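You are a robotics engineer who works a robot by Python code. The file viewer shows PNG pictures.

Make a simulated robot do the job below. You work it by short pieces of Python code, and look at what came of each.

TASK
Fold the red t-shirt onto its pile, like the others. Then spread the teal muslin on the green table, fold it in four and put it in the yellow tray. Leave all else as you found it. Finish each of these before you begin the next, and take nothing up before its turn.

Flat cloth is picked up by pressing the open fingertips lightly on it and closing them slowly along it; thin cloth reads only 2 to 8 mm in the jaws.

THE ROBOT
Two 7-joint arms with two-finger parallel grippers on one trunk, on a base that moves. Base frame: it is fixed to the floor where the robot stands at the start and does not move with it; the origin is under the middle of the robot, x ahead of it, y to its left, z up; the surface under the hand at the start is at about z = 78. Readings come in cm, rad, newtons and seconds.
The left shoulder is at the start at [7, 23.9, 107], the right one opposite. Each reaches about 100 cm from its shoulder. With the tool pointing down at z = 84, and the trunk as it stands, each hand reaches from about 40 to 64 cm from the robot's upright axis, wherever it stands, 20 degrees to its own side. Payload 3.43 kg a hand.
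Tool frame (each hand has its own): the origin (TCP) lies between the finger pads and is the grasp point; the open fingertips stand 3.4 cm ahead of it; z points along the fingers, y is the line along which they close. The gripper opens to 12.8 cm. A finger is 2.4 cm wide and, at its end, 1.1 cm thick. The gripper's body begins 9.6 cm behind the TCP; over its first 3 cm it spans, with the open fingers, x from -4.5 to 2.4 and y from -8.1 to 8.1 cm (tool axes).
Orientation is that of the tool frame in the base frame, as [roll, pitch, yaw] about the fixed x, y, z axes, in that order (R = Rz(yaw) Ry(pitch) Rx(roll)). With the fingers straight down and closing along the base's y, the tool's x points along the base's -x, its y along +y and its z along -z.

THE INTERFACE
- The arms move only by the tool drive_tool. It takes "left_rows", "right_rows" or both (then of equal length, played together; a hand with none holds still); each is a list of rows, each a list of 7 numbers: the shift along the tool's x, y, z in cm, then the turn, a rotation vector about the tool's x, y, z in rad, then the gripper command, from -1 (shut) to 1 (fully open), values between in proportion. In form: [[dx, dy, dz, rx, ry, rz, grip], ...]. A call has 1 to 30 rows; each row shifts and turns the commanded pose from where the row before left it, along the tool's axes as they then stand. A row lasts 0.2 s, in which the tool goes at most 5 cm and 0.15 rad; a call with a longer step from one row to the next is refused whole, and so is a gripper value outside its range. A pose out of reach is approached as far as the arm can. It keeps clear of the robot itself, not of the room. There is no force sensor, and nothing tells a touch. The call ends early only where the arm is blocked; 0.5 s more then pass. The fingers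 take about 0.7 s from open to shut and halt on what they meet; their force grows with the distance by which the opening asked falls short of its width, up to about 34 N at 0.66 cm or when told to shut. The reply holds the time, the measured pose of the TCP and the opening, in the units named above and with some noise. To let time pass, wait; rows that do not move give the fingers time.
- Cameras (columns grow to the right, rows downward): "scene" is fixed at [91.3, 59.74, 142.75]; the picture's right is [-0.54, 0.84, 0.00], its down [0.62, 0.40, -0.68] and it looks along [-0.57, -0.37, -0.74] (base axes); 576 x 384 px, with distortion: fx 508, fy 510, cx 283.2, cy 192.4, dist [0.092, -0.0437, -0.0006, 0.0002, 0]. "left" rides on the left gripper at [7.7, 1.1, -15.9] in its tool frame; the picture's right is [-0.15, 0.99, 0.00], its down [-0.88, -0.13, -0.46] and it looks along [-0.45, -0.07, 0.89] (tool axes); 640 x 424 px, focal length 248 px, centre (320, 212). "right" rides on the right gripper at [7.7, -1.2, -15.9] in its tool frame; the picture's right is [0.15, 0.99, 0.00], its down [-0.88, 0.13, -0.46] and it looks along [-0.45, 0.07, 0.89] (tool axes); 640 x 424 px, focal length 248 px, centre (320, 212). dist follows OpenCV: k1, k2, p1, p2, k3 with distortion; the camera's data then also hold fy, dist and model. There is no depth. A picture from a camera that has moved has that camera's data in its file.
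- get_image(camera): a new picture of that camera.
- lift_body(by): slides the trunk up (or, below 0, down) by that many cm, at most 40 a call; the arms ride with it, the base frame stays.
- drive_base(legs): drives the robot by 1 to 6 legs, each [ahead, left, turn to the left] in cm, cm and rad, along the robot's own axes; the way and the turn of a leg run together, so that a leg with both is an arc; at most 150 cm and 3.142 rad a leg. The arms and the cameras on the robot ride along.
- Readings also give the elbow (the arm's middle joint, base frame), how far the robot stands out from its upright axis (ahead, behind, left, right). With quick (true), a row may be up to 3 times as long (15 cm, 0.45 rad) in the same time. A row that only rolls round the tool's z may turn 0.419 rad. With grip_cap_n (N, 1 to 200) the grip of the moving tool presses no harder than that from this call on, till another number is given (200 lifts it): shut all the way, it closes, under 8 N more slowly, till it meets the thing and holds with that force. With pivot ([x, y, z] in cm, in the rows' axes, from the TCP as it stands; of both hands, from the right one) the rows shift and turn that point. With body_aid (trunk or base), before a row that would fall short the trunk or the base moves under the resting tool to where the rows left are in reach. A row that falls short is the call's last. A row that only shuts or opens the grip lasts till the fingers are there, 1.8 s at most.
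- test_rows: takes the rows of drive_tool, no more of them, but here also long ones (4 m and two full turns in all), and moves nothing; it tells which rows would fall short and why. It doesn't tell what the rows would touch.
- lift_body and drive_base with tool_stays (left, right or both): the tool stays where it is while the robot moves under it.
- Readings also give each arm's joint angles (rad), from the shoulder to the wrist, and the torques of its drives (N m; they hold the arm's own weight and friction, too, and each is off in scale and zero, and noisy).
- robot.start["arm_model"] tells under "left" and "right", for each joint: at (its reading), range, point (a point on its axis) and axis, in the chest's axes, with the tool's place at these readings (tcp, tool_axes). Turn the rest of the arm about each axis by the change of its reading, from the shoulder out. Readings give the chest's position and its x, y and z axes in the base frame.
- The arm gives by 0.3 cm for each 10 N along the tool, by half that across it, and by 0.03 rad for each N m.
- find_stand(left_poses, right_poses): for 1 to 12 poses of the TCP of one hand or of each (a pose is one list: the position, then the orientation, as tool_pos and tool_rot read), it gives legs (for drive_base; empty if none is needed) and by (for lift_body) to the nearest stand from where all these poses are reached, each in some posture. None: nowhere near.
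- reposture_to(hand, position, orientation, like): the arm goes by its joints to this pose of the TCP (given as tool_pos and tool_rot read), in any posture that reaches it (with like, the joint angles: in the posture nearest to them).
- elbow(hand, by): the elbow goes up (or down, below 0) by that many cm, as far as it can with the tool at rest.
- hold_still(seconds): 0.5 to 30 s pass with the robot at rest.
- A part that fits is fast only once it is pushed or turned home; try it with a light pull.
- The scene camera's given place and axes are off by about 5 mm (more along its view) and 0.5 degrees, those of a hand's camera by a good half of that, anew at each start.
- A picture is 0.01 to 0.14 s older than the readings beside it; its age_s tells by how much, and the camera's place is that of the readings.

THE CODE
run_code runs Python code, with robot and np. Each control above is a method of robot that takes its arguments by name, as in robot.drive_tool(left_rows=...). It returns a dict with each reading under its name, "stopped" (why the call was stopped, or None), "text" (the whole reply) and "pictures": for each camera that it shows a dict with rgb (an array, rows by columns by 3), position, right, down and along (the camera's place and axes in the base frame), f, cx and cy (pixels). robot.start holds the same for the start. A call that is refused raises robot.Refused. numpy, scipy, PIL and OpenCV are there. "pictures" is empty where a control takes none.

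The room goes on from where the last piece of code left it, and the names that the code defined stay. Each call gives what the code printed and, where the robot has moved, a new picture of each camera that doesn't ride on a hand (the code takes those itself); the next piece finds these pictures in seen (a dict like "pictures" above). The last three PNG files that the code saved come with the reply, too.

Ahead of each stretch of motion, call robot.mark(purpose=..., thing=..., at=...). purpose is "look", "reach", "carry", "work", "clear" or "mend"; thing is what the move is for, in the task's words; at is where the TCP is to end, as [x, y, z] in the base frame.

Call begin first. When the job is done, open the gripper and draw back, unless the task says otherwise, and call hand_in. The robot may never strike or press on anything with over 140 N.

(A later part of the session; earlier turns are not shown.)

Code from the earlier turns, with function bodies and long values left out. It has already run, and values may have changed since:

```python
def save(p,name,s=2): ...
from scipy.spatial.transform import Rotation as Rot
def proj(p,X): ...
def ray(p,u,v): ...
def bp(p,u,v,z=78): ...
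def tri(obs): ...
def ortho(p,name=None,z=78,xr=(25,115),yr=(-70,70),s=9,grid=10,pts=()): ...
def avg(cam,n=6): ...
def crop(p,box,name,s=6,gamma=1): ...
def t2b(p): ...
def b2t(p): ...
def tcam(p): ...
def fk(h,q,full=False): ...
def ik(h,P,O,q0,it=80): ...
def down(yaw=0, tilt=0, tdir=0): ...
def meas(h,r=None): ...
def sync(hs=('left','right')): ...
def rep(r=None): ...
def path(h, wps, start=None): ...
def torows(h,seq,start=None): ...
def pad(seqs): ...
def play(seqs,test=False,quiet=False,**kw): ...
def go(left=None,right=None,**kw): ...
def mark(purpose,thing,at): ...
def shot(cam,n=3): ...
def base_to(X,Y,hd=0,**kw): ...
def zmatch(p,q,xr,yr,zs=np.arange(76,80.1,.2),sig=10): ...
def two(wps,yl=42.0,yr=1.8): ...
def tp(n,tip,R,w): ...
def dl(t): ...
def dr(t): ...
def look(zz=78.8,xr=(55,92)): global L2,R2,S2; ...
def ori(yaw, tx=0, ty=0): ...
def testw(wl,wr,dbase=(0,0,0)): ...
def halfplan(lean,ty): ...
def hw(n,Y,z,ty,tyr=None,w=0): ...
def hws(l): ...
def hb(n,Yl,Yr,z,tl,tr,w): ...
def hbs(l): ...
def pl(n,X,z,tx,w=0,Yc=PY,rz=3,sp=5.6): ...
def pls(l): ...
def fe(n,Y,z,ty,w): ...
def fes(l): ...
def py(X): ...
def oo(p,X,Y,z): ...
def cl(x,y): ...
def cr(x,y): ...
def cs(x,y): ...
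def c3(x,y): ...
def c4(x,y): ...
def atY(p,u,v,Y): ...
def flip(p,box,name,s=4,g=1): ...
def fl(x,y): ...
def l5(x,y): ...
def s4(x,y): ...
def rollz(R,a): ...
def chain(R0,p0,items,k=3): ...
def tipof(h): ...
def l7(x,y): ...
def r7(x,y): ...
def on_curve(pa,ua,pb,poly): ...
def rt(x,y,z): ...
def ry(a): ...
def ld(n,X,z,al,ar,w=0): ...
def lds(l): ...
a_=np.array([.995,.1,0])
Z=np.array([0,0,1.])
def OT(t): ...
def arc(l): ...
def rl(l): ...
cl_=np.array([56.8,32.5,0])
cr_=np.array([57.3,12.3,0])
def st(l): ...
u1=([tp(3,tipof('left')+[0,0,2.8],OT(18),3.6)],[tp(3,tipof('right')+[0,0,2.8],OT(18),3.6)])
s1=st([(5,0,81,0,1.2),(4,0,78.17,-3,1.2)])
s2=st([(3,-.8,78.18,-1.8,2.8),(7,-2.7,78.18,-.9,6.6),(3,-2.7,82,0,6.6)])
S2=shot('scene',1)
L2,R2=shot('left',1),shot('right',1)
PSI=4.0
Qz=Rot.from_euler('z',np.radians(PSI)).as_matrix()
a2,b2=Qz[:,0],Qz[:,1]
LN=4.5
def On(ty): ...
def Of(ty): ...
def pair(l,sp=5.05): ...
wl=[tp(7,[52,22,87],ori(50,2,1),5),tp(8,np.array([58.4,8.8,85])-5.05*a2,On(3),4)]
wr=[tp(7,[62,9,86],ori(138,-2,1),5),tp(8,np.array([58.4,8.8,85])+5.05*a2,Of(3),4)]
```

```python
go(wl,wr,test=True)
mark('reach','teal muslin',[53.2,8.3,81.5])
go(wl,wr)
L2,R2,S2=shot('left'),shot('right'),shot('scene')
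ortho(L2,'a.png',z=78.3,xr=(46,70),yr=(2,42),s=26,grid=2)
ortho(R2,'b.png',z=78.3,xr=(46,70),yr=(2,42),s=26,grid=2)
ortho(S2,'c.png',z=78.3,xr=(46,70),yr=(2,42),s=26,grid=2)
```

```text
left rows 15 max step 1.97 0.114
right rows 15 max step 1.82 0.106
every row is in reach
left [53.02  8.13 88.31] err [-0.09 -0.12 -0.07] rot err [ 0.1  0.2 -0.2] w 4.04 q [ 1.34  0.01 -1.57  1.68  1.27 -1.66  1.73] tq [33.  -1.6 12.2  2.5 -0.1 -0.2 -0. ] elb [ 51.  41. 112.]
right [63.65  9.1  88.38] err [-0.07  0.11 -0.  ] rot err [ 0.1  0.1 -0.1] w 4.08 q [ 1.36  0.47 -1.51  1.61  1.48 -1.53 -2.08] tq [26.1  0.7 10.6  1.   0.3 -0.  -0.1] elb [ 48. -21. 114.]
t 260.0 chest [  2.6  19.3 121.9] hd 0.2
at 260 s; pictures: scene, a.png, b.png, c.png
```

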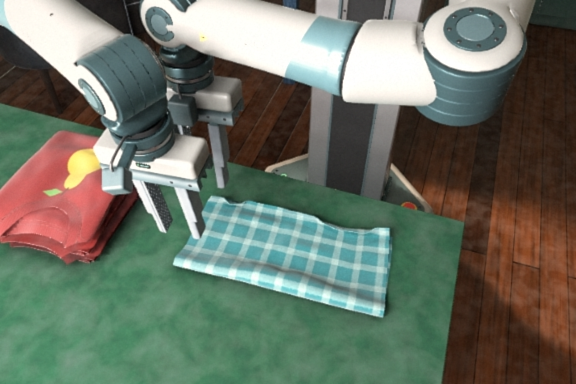

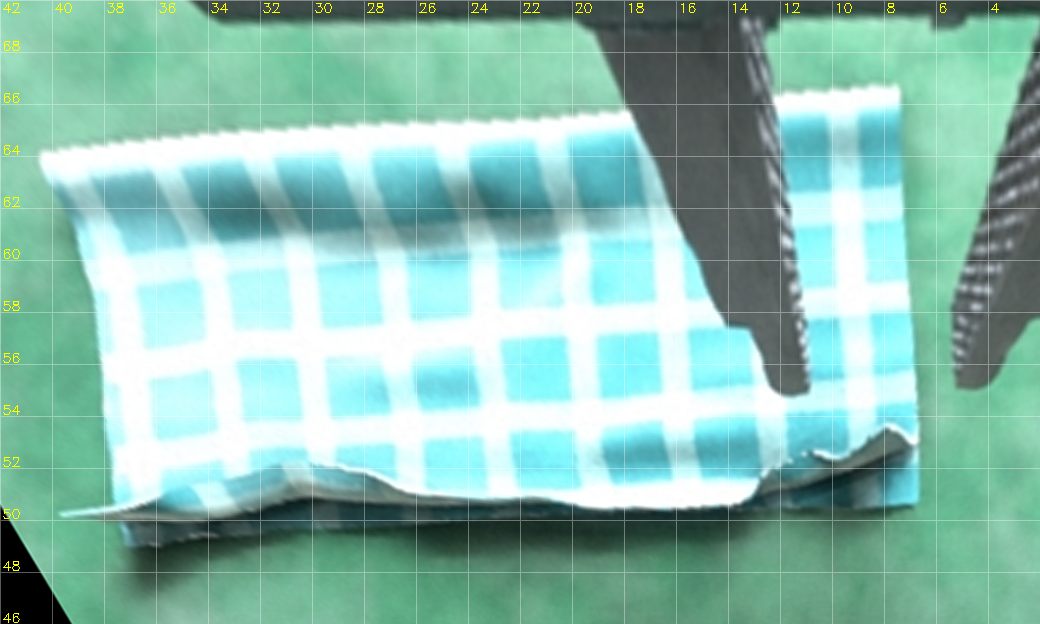

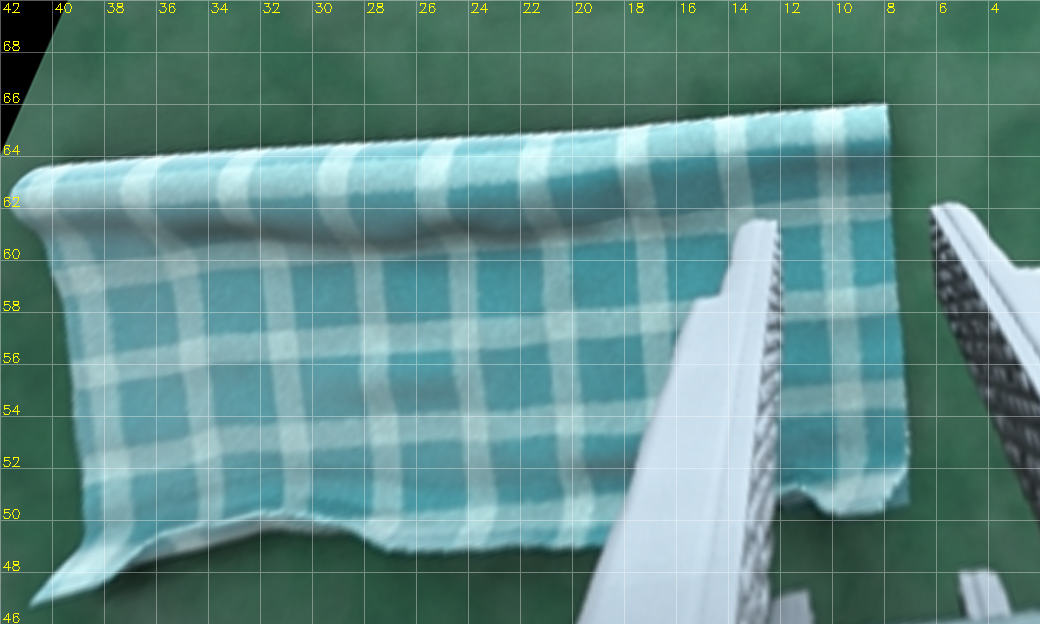

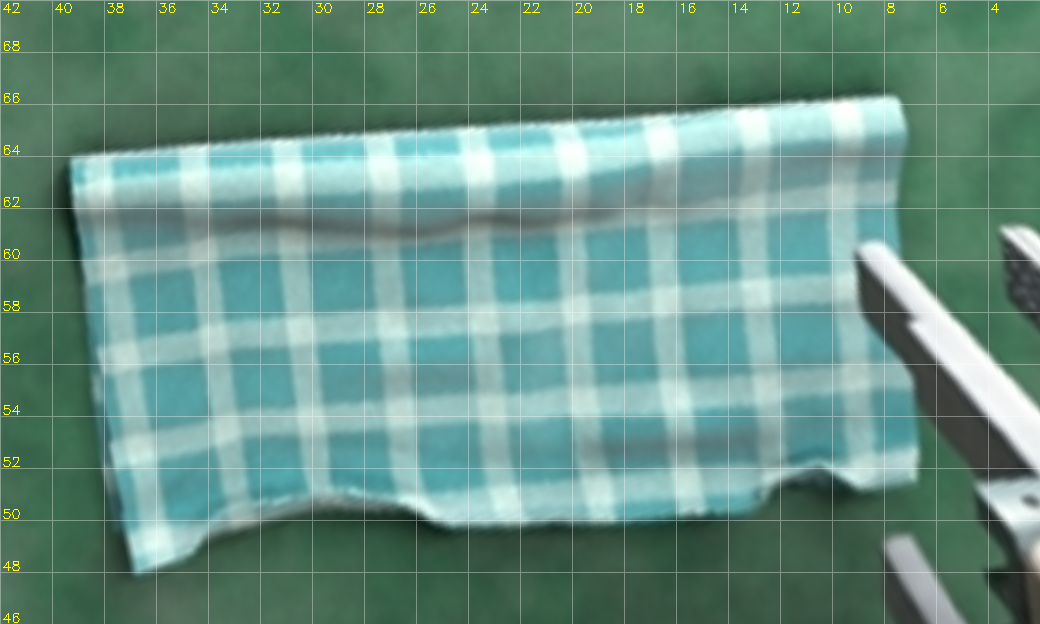

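```python
go(*pair([(3,58.65,9.1,80.5,3,4),(3,58.65,9.1,78.05,3,4)]))
mark('work','teal muslin',[53.2,10.5,81.4])
go(*pair([(8,58.53,10.8,77.98,3,0),(2,58.53,10.8,77.98,3,0)]))
L2,R2=shot('left',2),shot('right',2)
crop(L2,(220,100,420,270),'a.png',5,1.4);crop(R2,(220,100,420,270),'b.png',5,1.2)
```

```text
left [53.2   8.48 81.62] err [-0.16 -0.07  0.19] rot err [ 0.2  0.1 -0.2] w 4.04 q [ 1.26  0.01 -1.65  1.62  1.18 -1.57  1.69] tq [28.7 -2.4  9.4  1.9  0.3  0.2 -0. ] elb [ 50.  41. 108.]
right [63.9   9.39 81.63] err [-0.07  0.1   0.2 ] rot err [ 0.1 -0.2 -0.1] w 4.08 q [ 1.28  0.44 -1.56  1.53  1.4  -1.44 -2.12] tq [23.4 -0.4  8.6  0.9  0.3  0.3 -0.2] elb [ 48. -20. 110.]
t 261.6 chest [  2.5  19.4 121.9] hd 0.2
left [53.1  10.02 81.68] err [-0.14 -0.24  0.32] rot err [-0.3 -0.1  0.1] w 0.32 q [ 1.26  0.05 -1.65  1.66  1.17 -1.57  1.7 ] tq [27.4 -0.4  6.9  1.7  0.2 -0.8  0. ] elb [ 50.  43. 108.]
right [63.8  11.12 81.6 ] err [-0.05  0.12  0.24] rot err [ 0.2 -0.5 -0.4] w 0.84 q [ 1.28  0.41 -1.56  1.52  1.39 -1.44 -2.09] tq [22.1  0.3  9.   1.7  0.2  0.3 -0.2] elb [ 48. -19. 110.]
t 264.2 chest [  2.5  19.3 121.9] hd 0.2
at 264 s; pictures: scene, a.png, b.png
```

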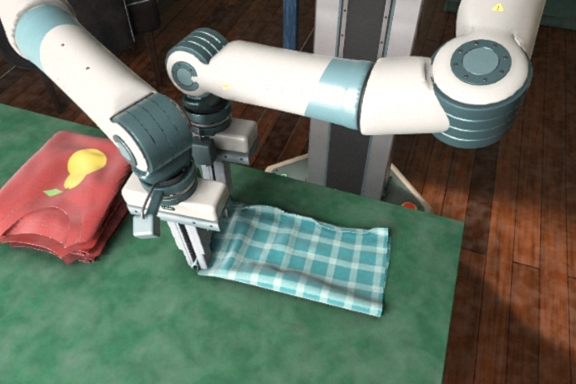

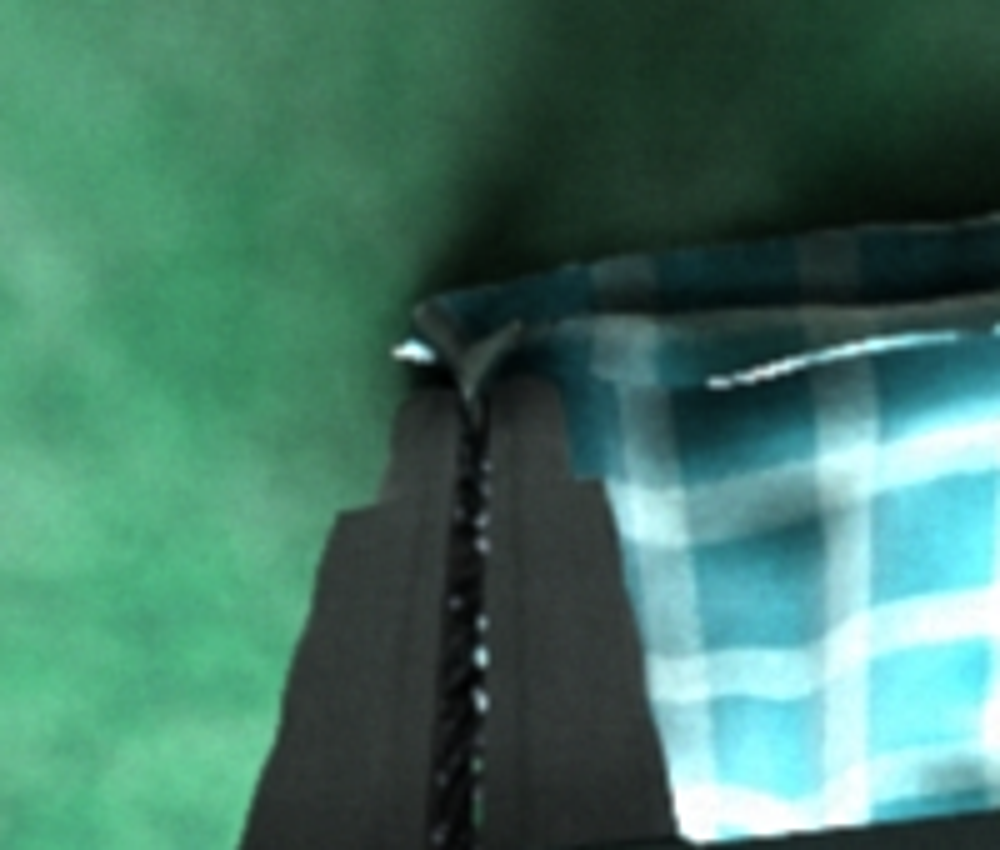

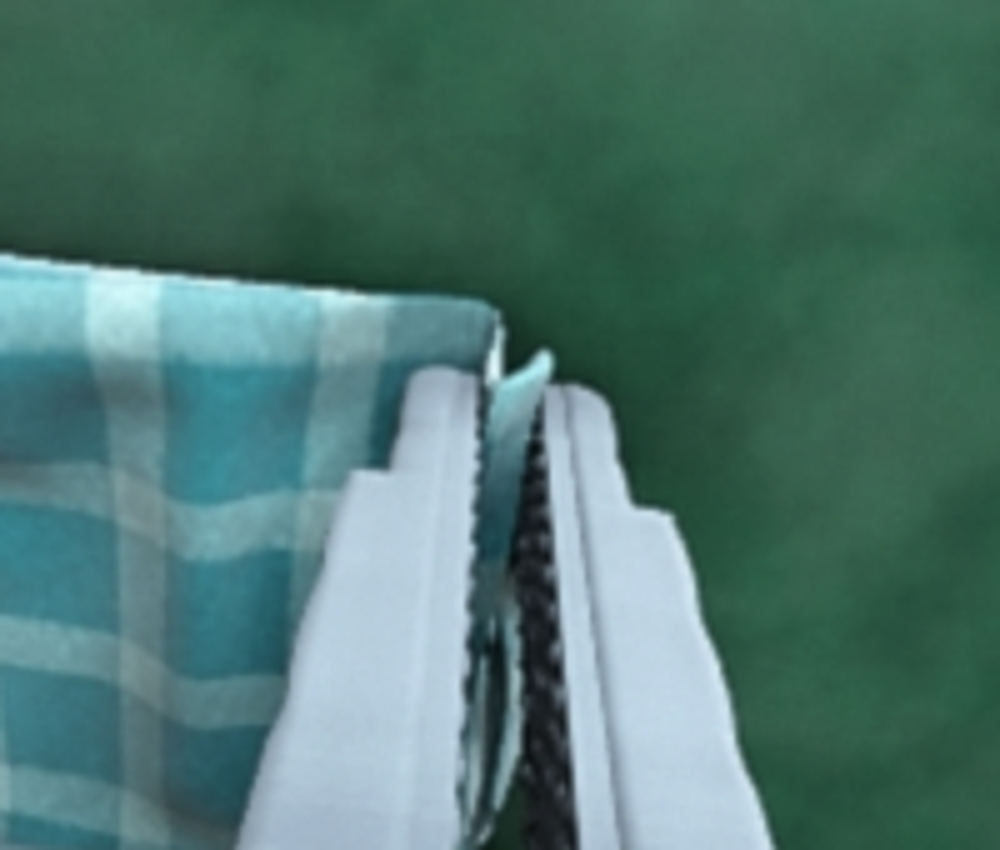

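```python
def fp(l): return pair([(n,58.53-1.7*f,10.8+23.8*f,z,ty,0) for n,f,z,ty in l])
A1=[(3,.06,81.8,2),(4,.24,86.3,-2)]
A2=[(4,.52,88.3,-8),(4,.78,86.3,-13),(3,.94,82.8,-17),(3,1,79.8,-20)]
go(*fp(A1+A2),test=True)
mark('work','teal muslin',fp(A2)[0][-1][1])
go(*fp(A1))
L2,R2,S2=shot('left',1),shot('right',1),shot('scene',1)
crop(L2,(220,60,480,270),'a.png',4,1.2);crop(R2,(160,60,420,270),'b.png',4,1.2);crop(S2,(160,120,400,330),'c.png',4,1.2)
```

```text
left rows 21 max step 1.95 0.026
right rows 21 max step 1.95 0.026
right hand would fall short: row 21 (row 21: joint 2 at its end (1 is at the shoulder); short by 0.6 cm and 0.017 rad; the last pose is in reach with the trunk moved by -10.0 cm; with body_aid the robot looks for a place from which the rows are in reach)
left [52.72 16.23 89.67] err [-0.09 -0.03 -0.02] rot err [0.  0.1 0.1] w 0.28 q [ 1.34  0.25 -1.54  1.92  1.27 -1.6   1.73] tq [32.9 -1.6 11.9  1.8 -0.2 -0.1  0.1] elb [ 50.  51. 112.]
right [63.43 17.16 89.71] err [0.01 0.16 0.02] rot err [ 0.1  0.2 -0. ] w 0.84 q [ 1.4   0.27 -1.55  1.5   1.47 -1.6  -1.97] tq [26.9 -0.3 10.6  0.7  0.  -0.  -0.3] elb [ 51. -13. 115.]
t 266.3 chest [  2.7  19.4 121.9] hd 0.2
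at 266 s; pictures: scene, a.png, b.png, c.png
```

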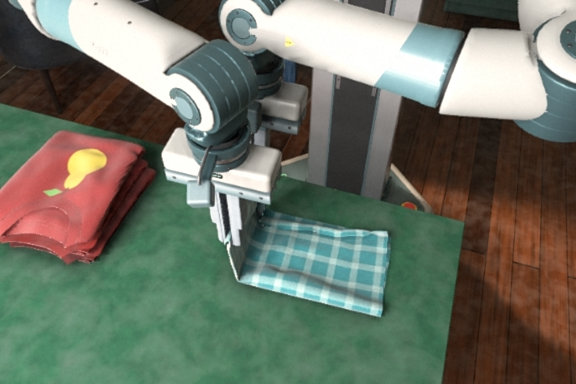

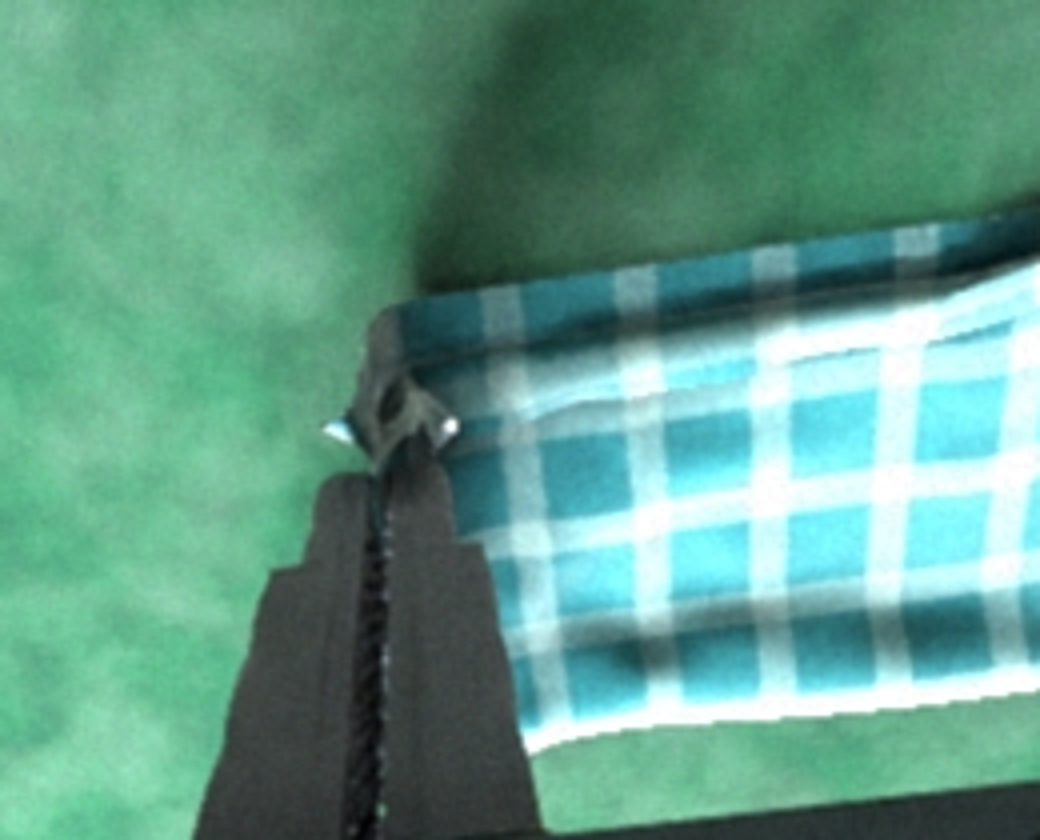

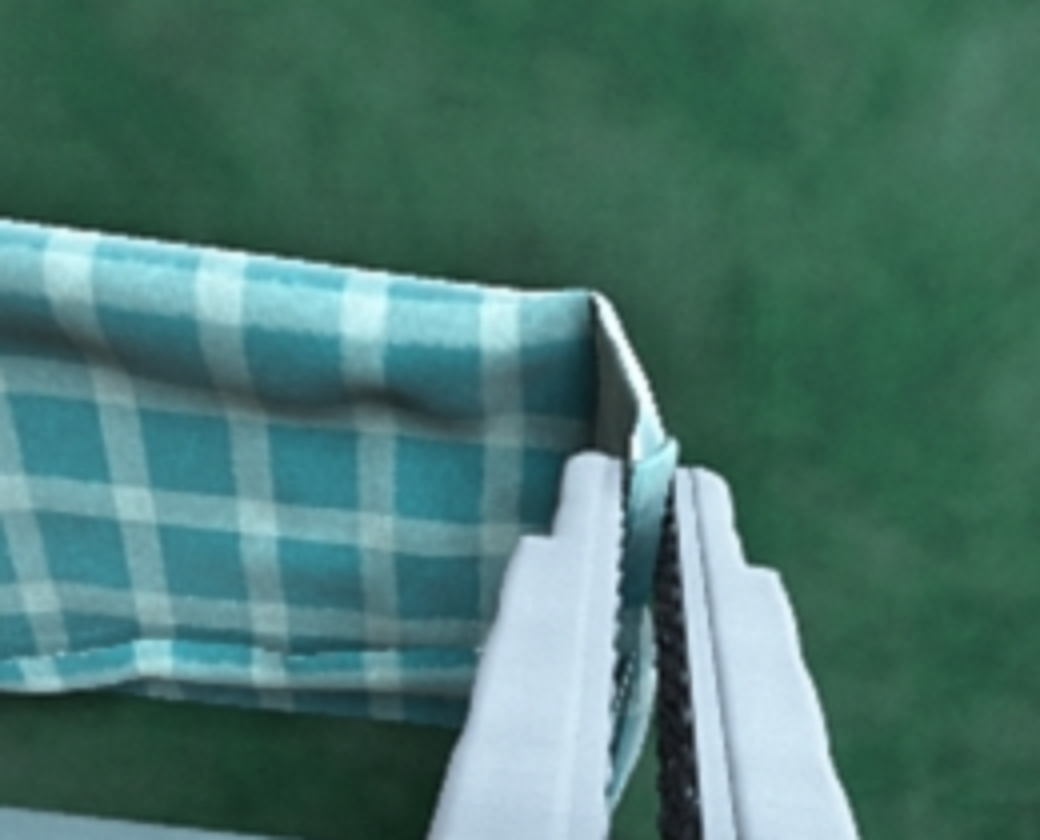

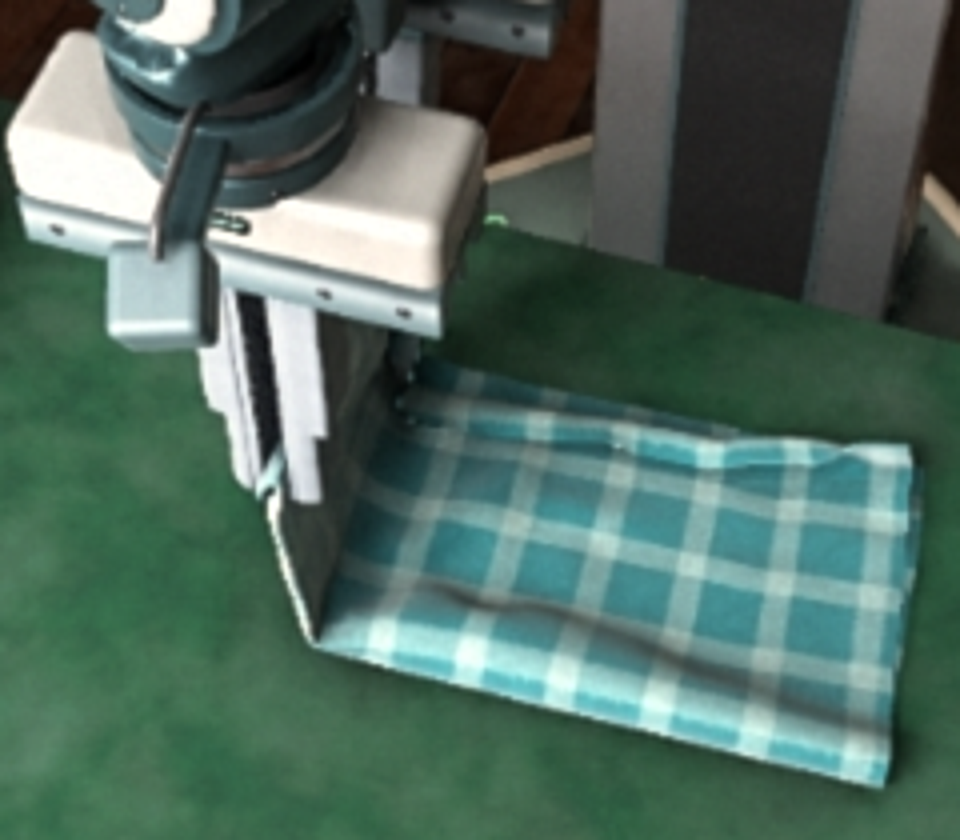

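```python
print(tipof('left'),tipof('right'))
rep()
ps=shot('scene',3)
crop(ps,(150,100,500,384),'s.png',3,1.0)
pl=shot('left',1); pr=shot('right',1)
save(pl,'l.png'); save(pr,'r.png')
```

```text
[53.08430155 16.15972981 86.3       ] [63.15969845 16.86427019 86.3       ]
left [52.72 16.23 89.67] err [-0.09 -0.03 -0.02] rot err [0.  0.1 0.1] w 0.28 q [ 1.34  0.25 -1.54  1.92  1.27 -1.6   1.73] tq [32.9 -1.6 11.9  1.8 -0.2 -0.1  0.1] elb [ 50.  51. 112.]
right [63.43 17.16 89.71] err [0.01 0.16 0.02] rot err [ 0.1  0.2 -0. ] w 0.84 q [ 1.4   0.27 -1.55  1.5   1.47 -1.6  -1.97] tq [26.9 -0.3 10.6  0.7  0.  -0.  -0.3] elb [ 51. -13. 115.]
t 266.3 chest [  2.7  19.4 121.9] hd 0.2
at 266 s; pictures: s.png, l.png, r.png
```

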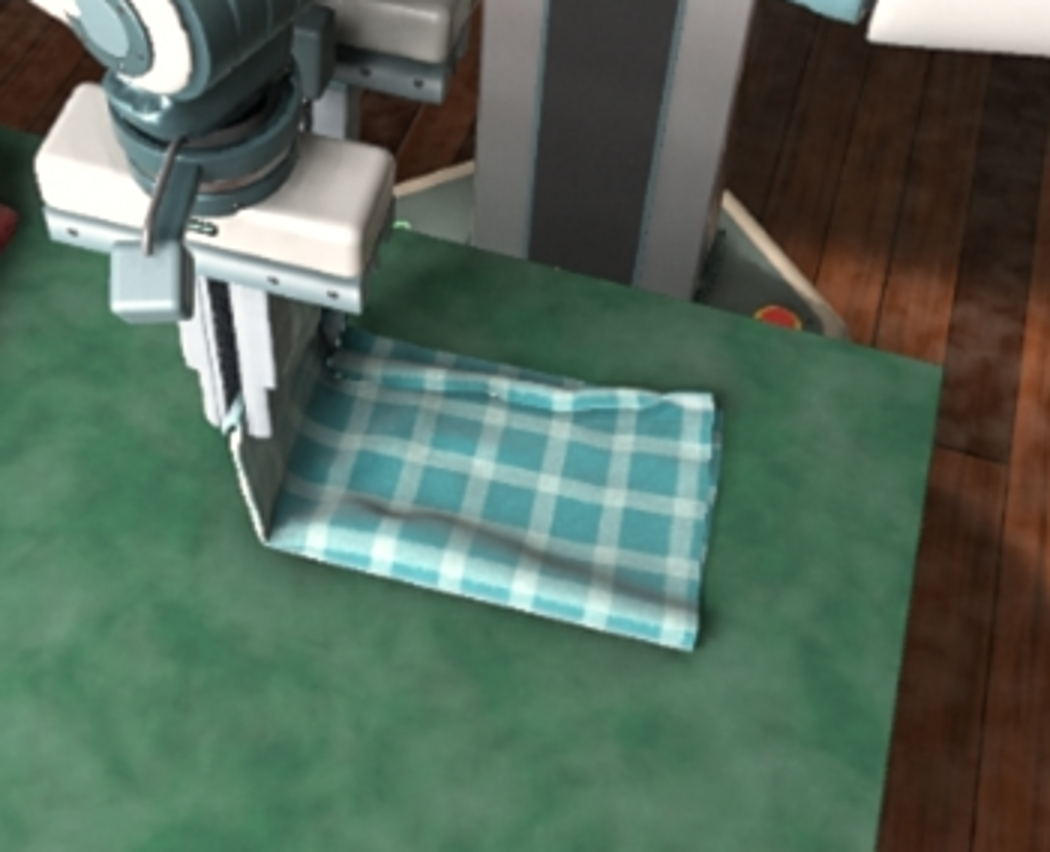

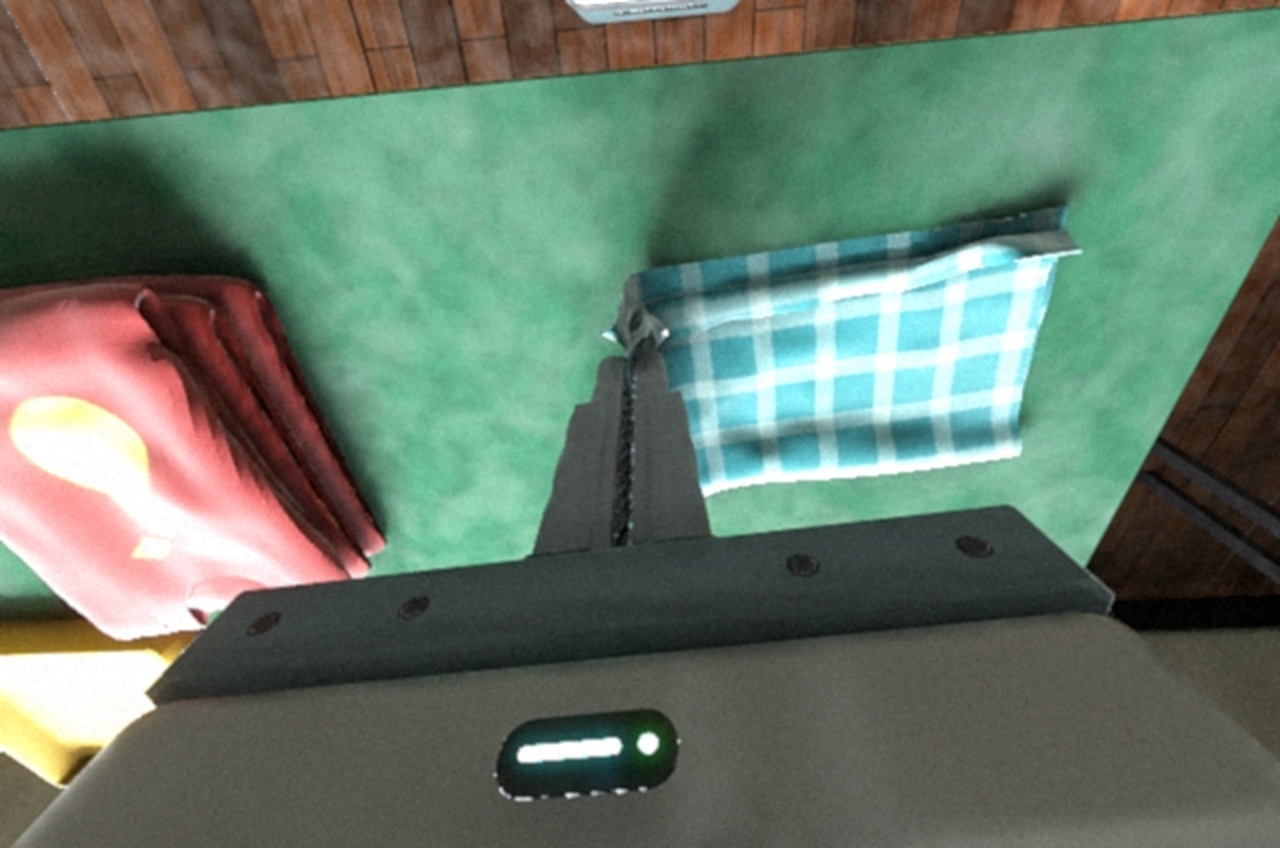

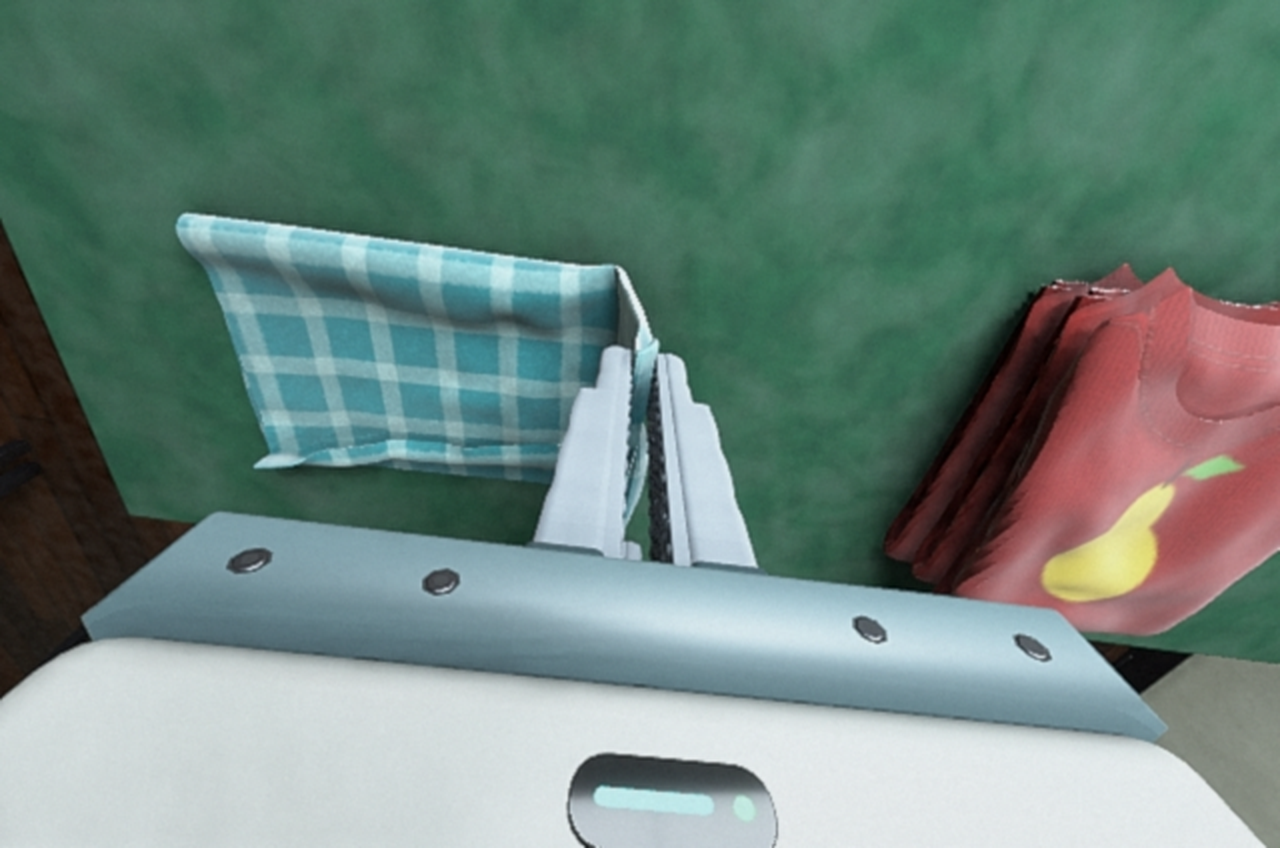

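```python
pl=shot('left',3); pr=shot('right',3)
crop(pl,(270,110,370,210),'l.png',9,0.7)
crop(ps,(200,170,300,300),'s.png',8,0.7)
A2=[(4,.52,88.3,-7),(4,.78,86.3,-11),(3,.94,82.8,-13),(3,1,79.8,-15)]
print(testw(*fp(A2)))
print(LN,a2,b2)
```

```text
every row is in reach
4.5 [0.99756405 0.06975647 0.        ] [-0.06975647  0.99756405  0.        ]
at 266 s; pictures: scene, l.png, s.png
```

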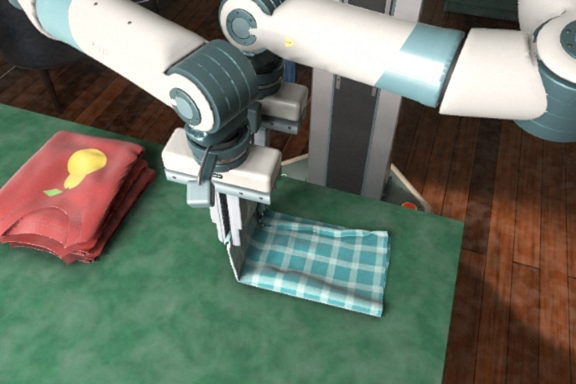

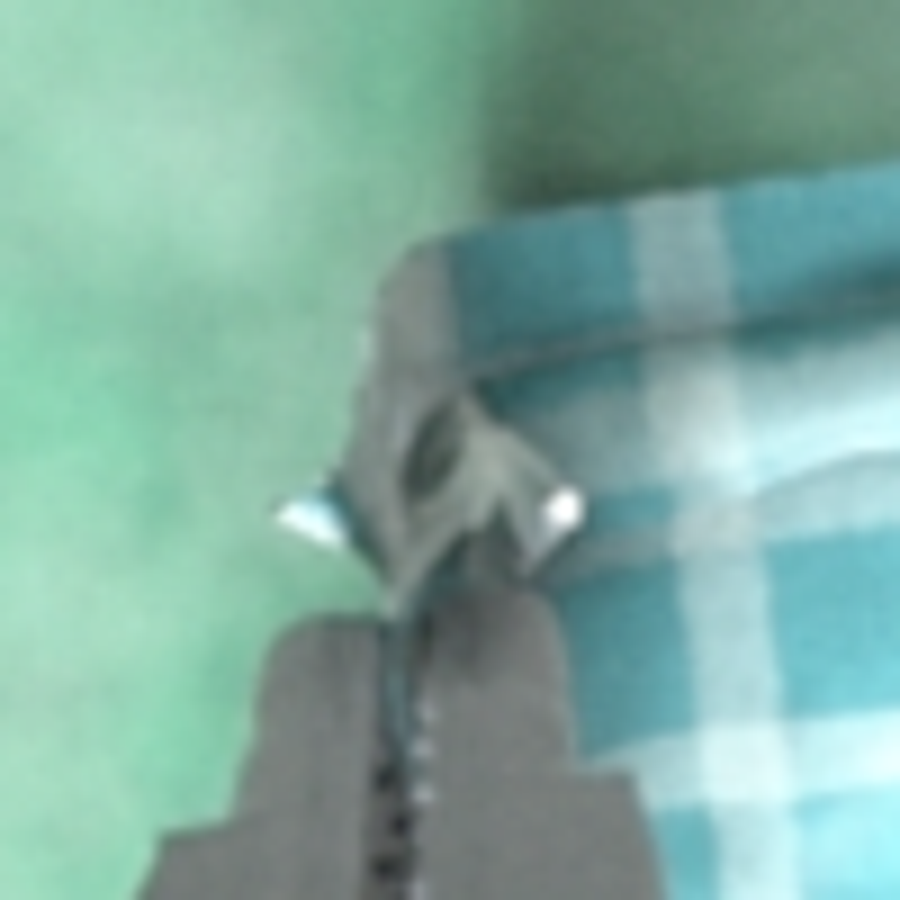

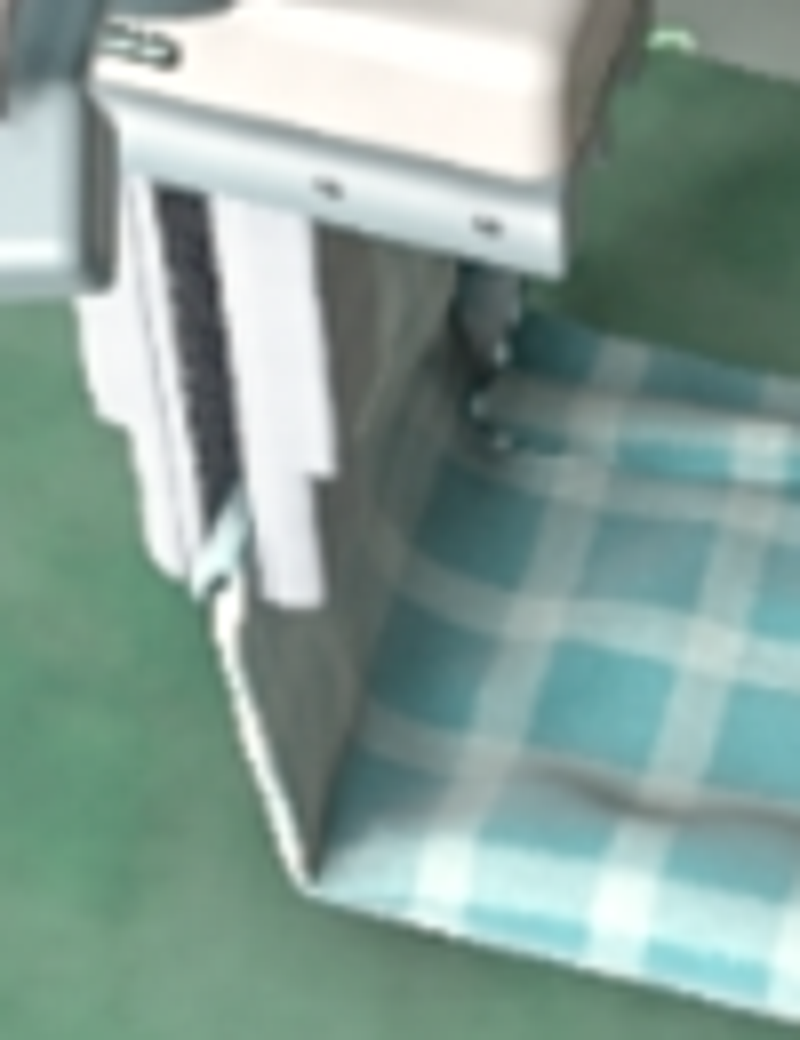

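```python
mark('work','teal muslin',[56.9,33.2,86])
r=go(*fp(A2[:3]))
ps=shot('scene',3)
crop(ps,(220,140,440,340),'s.png',5,0.8)
pl=shot('left',2); pr=shot('right',2)
crop(pl,(220,60,460,260),'l.png',5,0.8); crop(pr,(180,60,420,260),'r.png',5,0.8)
```

```text
left [51.5  33.49 85.97] err [-0.08 -0.07 -0.13] rot err [ 0.1 -0.  -0.1] w 0.28 q [ 1.2   0.77 -1.49  2.18  1.19 -1.34  1.48] tq [28.2  1.9 11.1  2.6  0.1  0.2  0. ] elb [ 40.  71. 110.]
right [62.2  34.52 86.13] err [0.01 0.21 0.03] rot err [-0.1 -0.1 -0.1] w 0.84 q [ 1.39 -0.25 -1.65  0.96  1.42 -1.68 -1.97] tq [24.8 -3.6  8.5 -0.   0.1 -0.3 -0.3] elb [ 49.   9. 114.]
t 269.9 chest [  2.6  19.7 121.9] hd 0.2
at 271 s; pictures: scene, s.png, l.png, r.png
```

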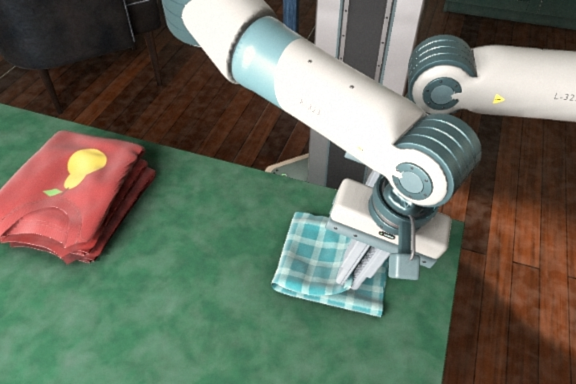

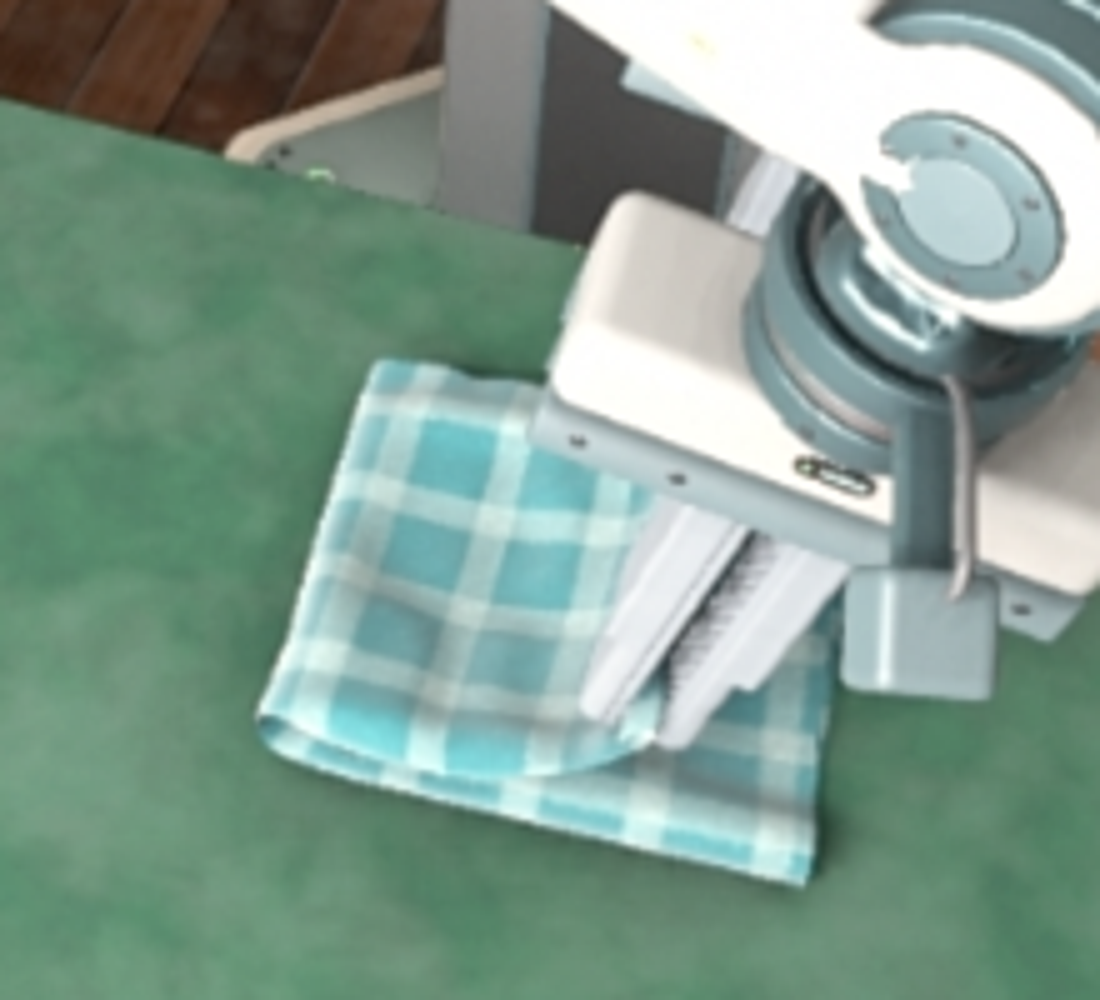

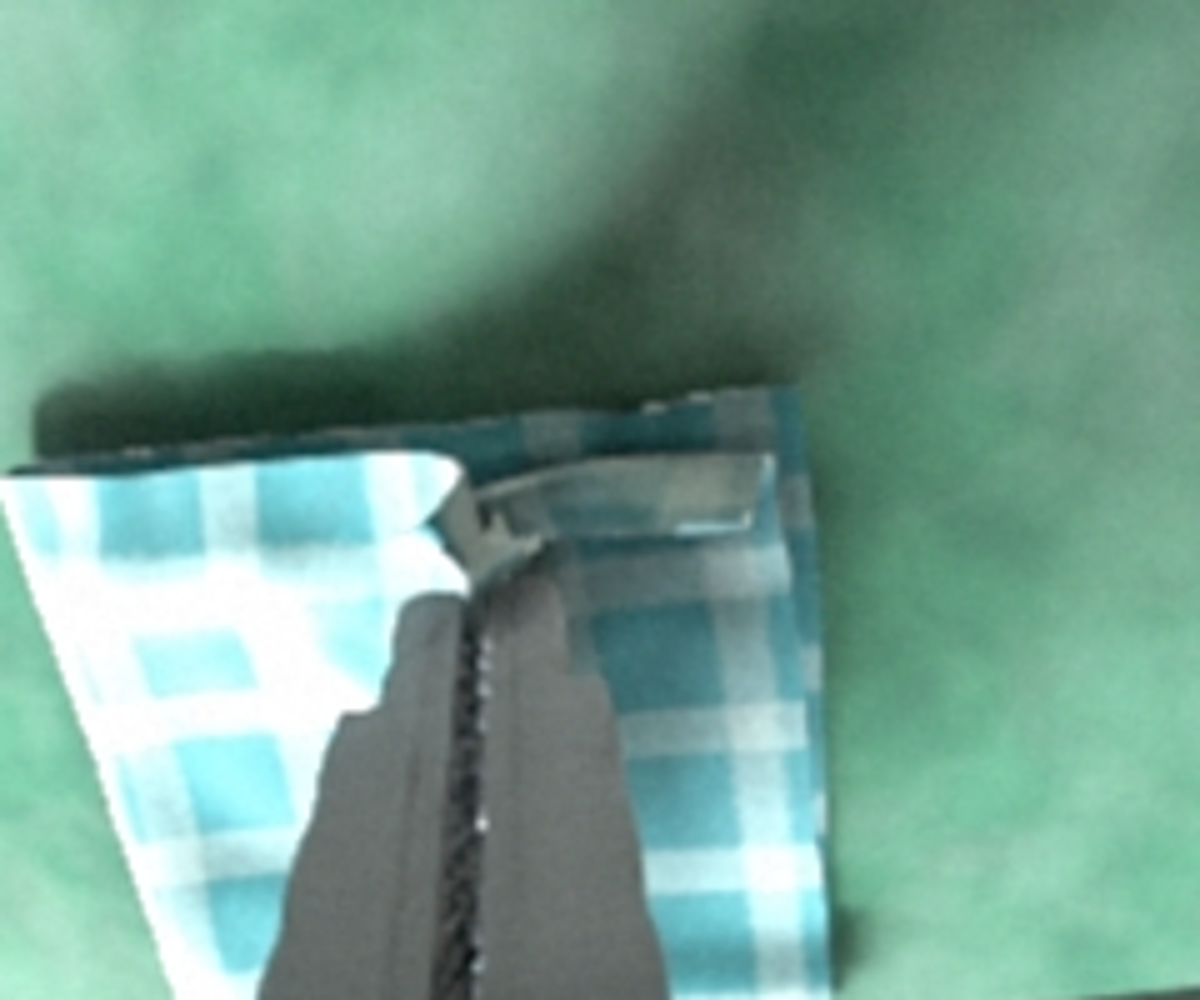

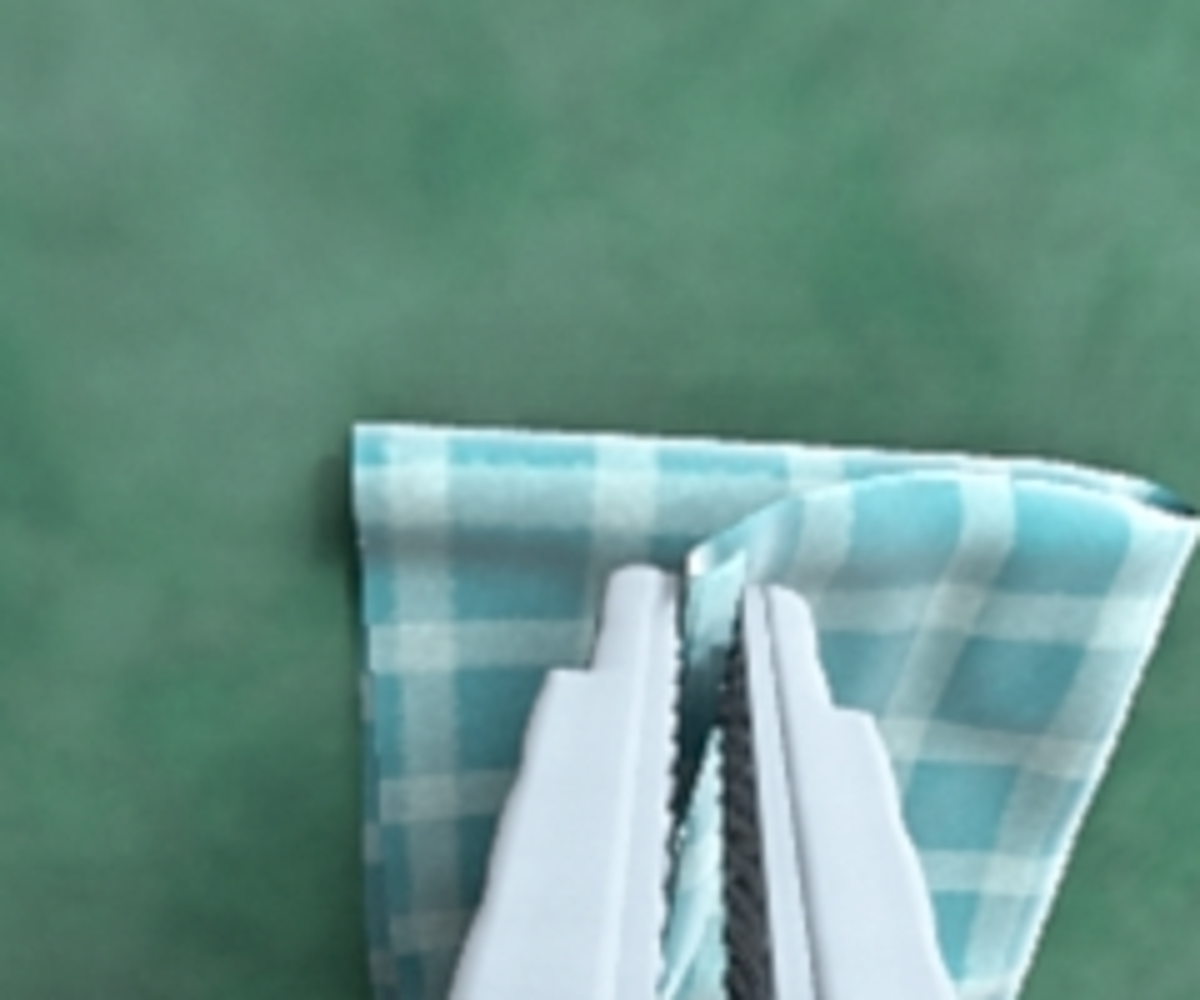

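```python
ortho(ps,'s.png',78.5,(44,72),(16,44),32,2)
ortho(pl,'l.png',78.5,(44,72),(16,44),32,2)
ortho(pr,'r.png',78.5,(44,72),(16,44),32,2)
print(tipof('left'),tipof('right'))
```

```text
[51.89430155 32.81972981 82.8       ] [61.96969845 33.52427019 82.8       ]
at 271 s; pictures: s.png, l.png, r.png
```

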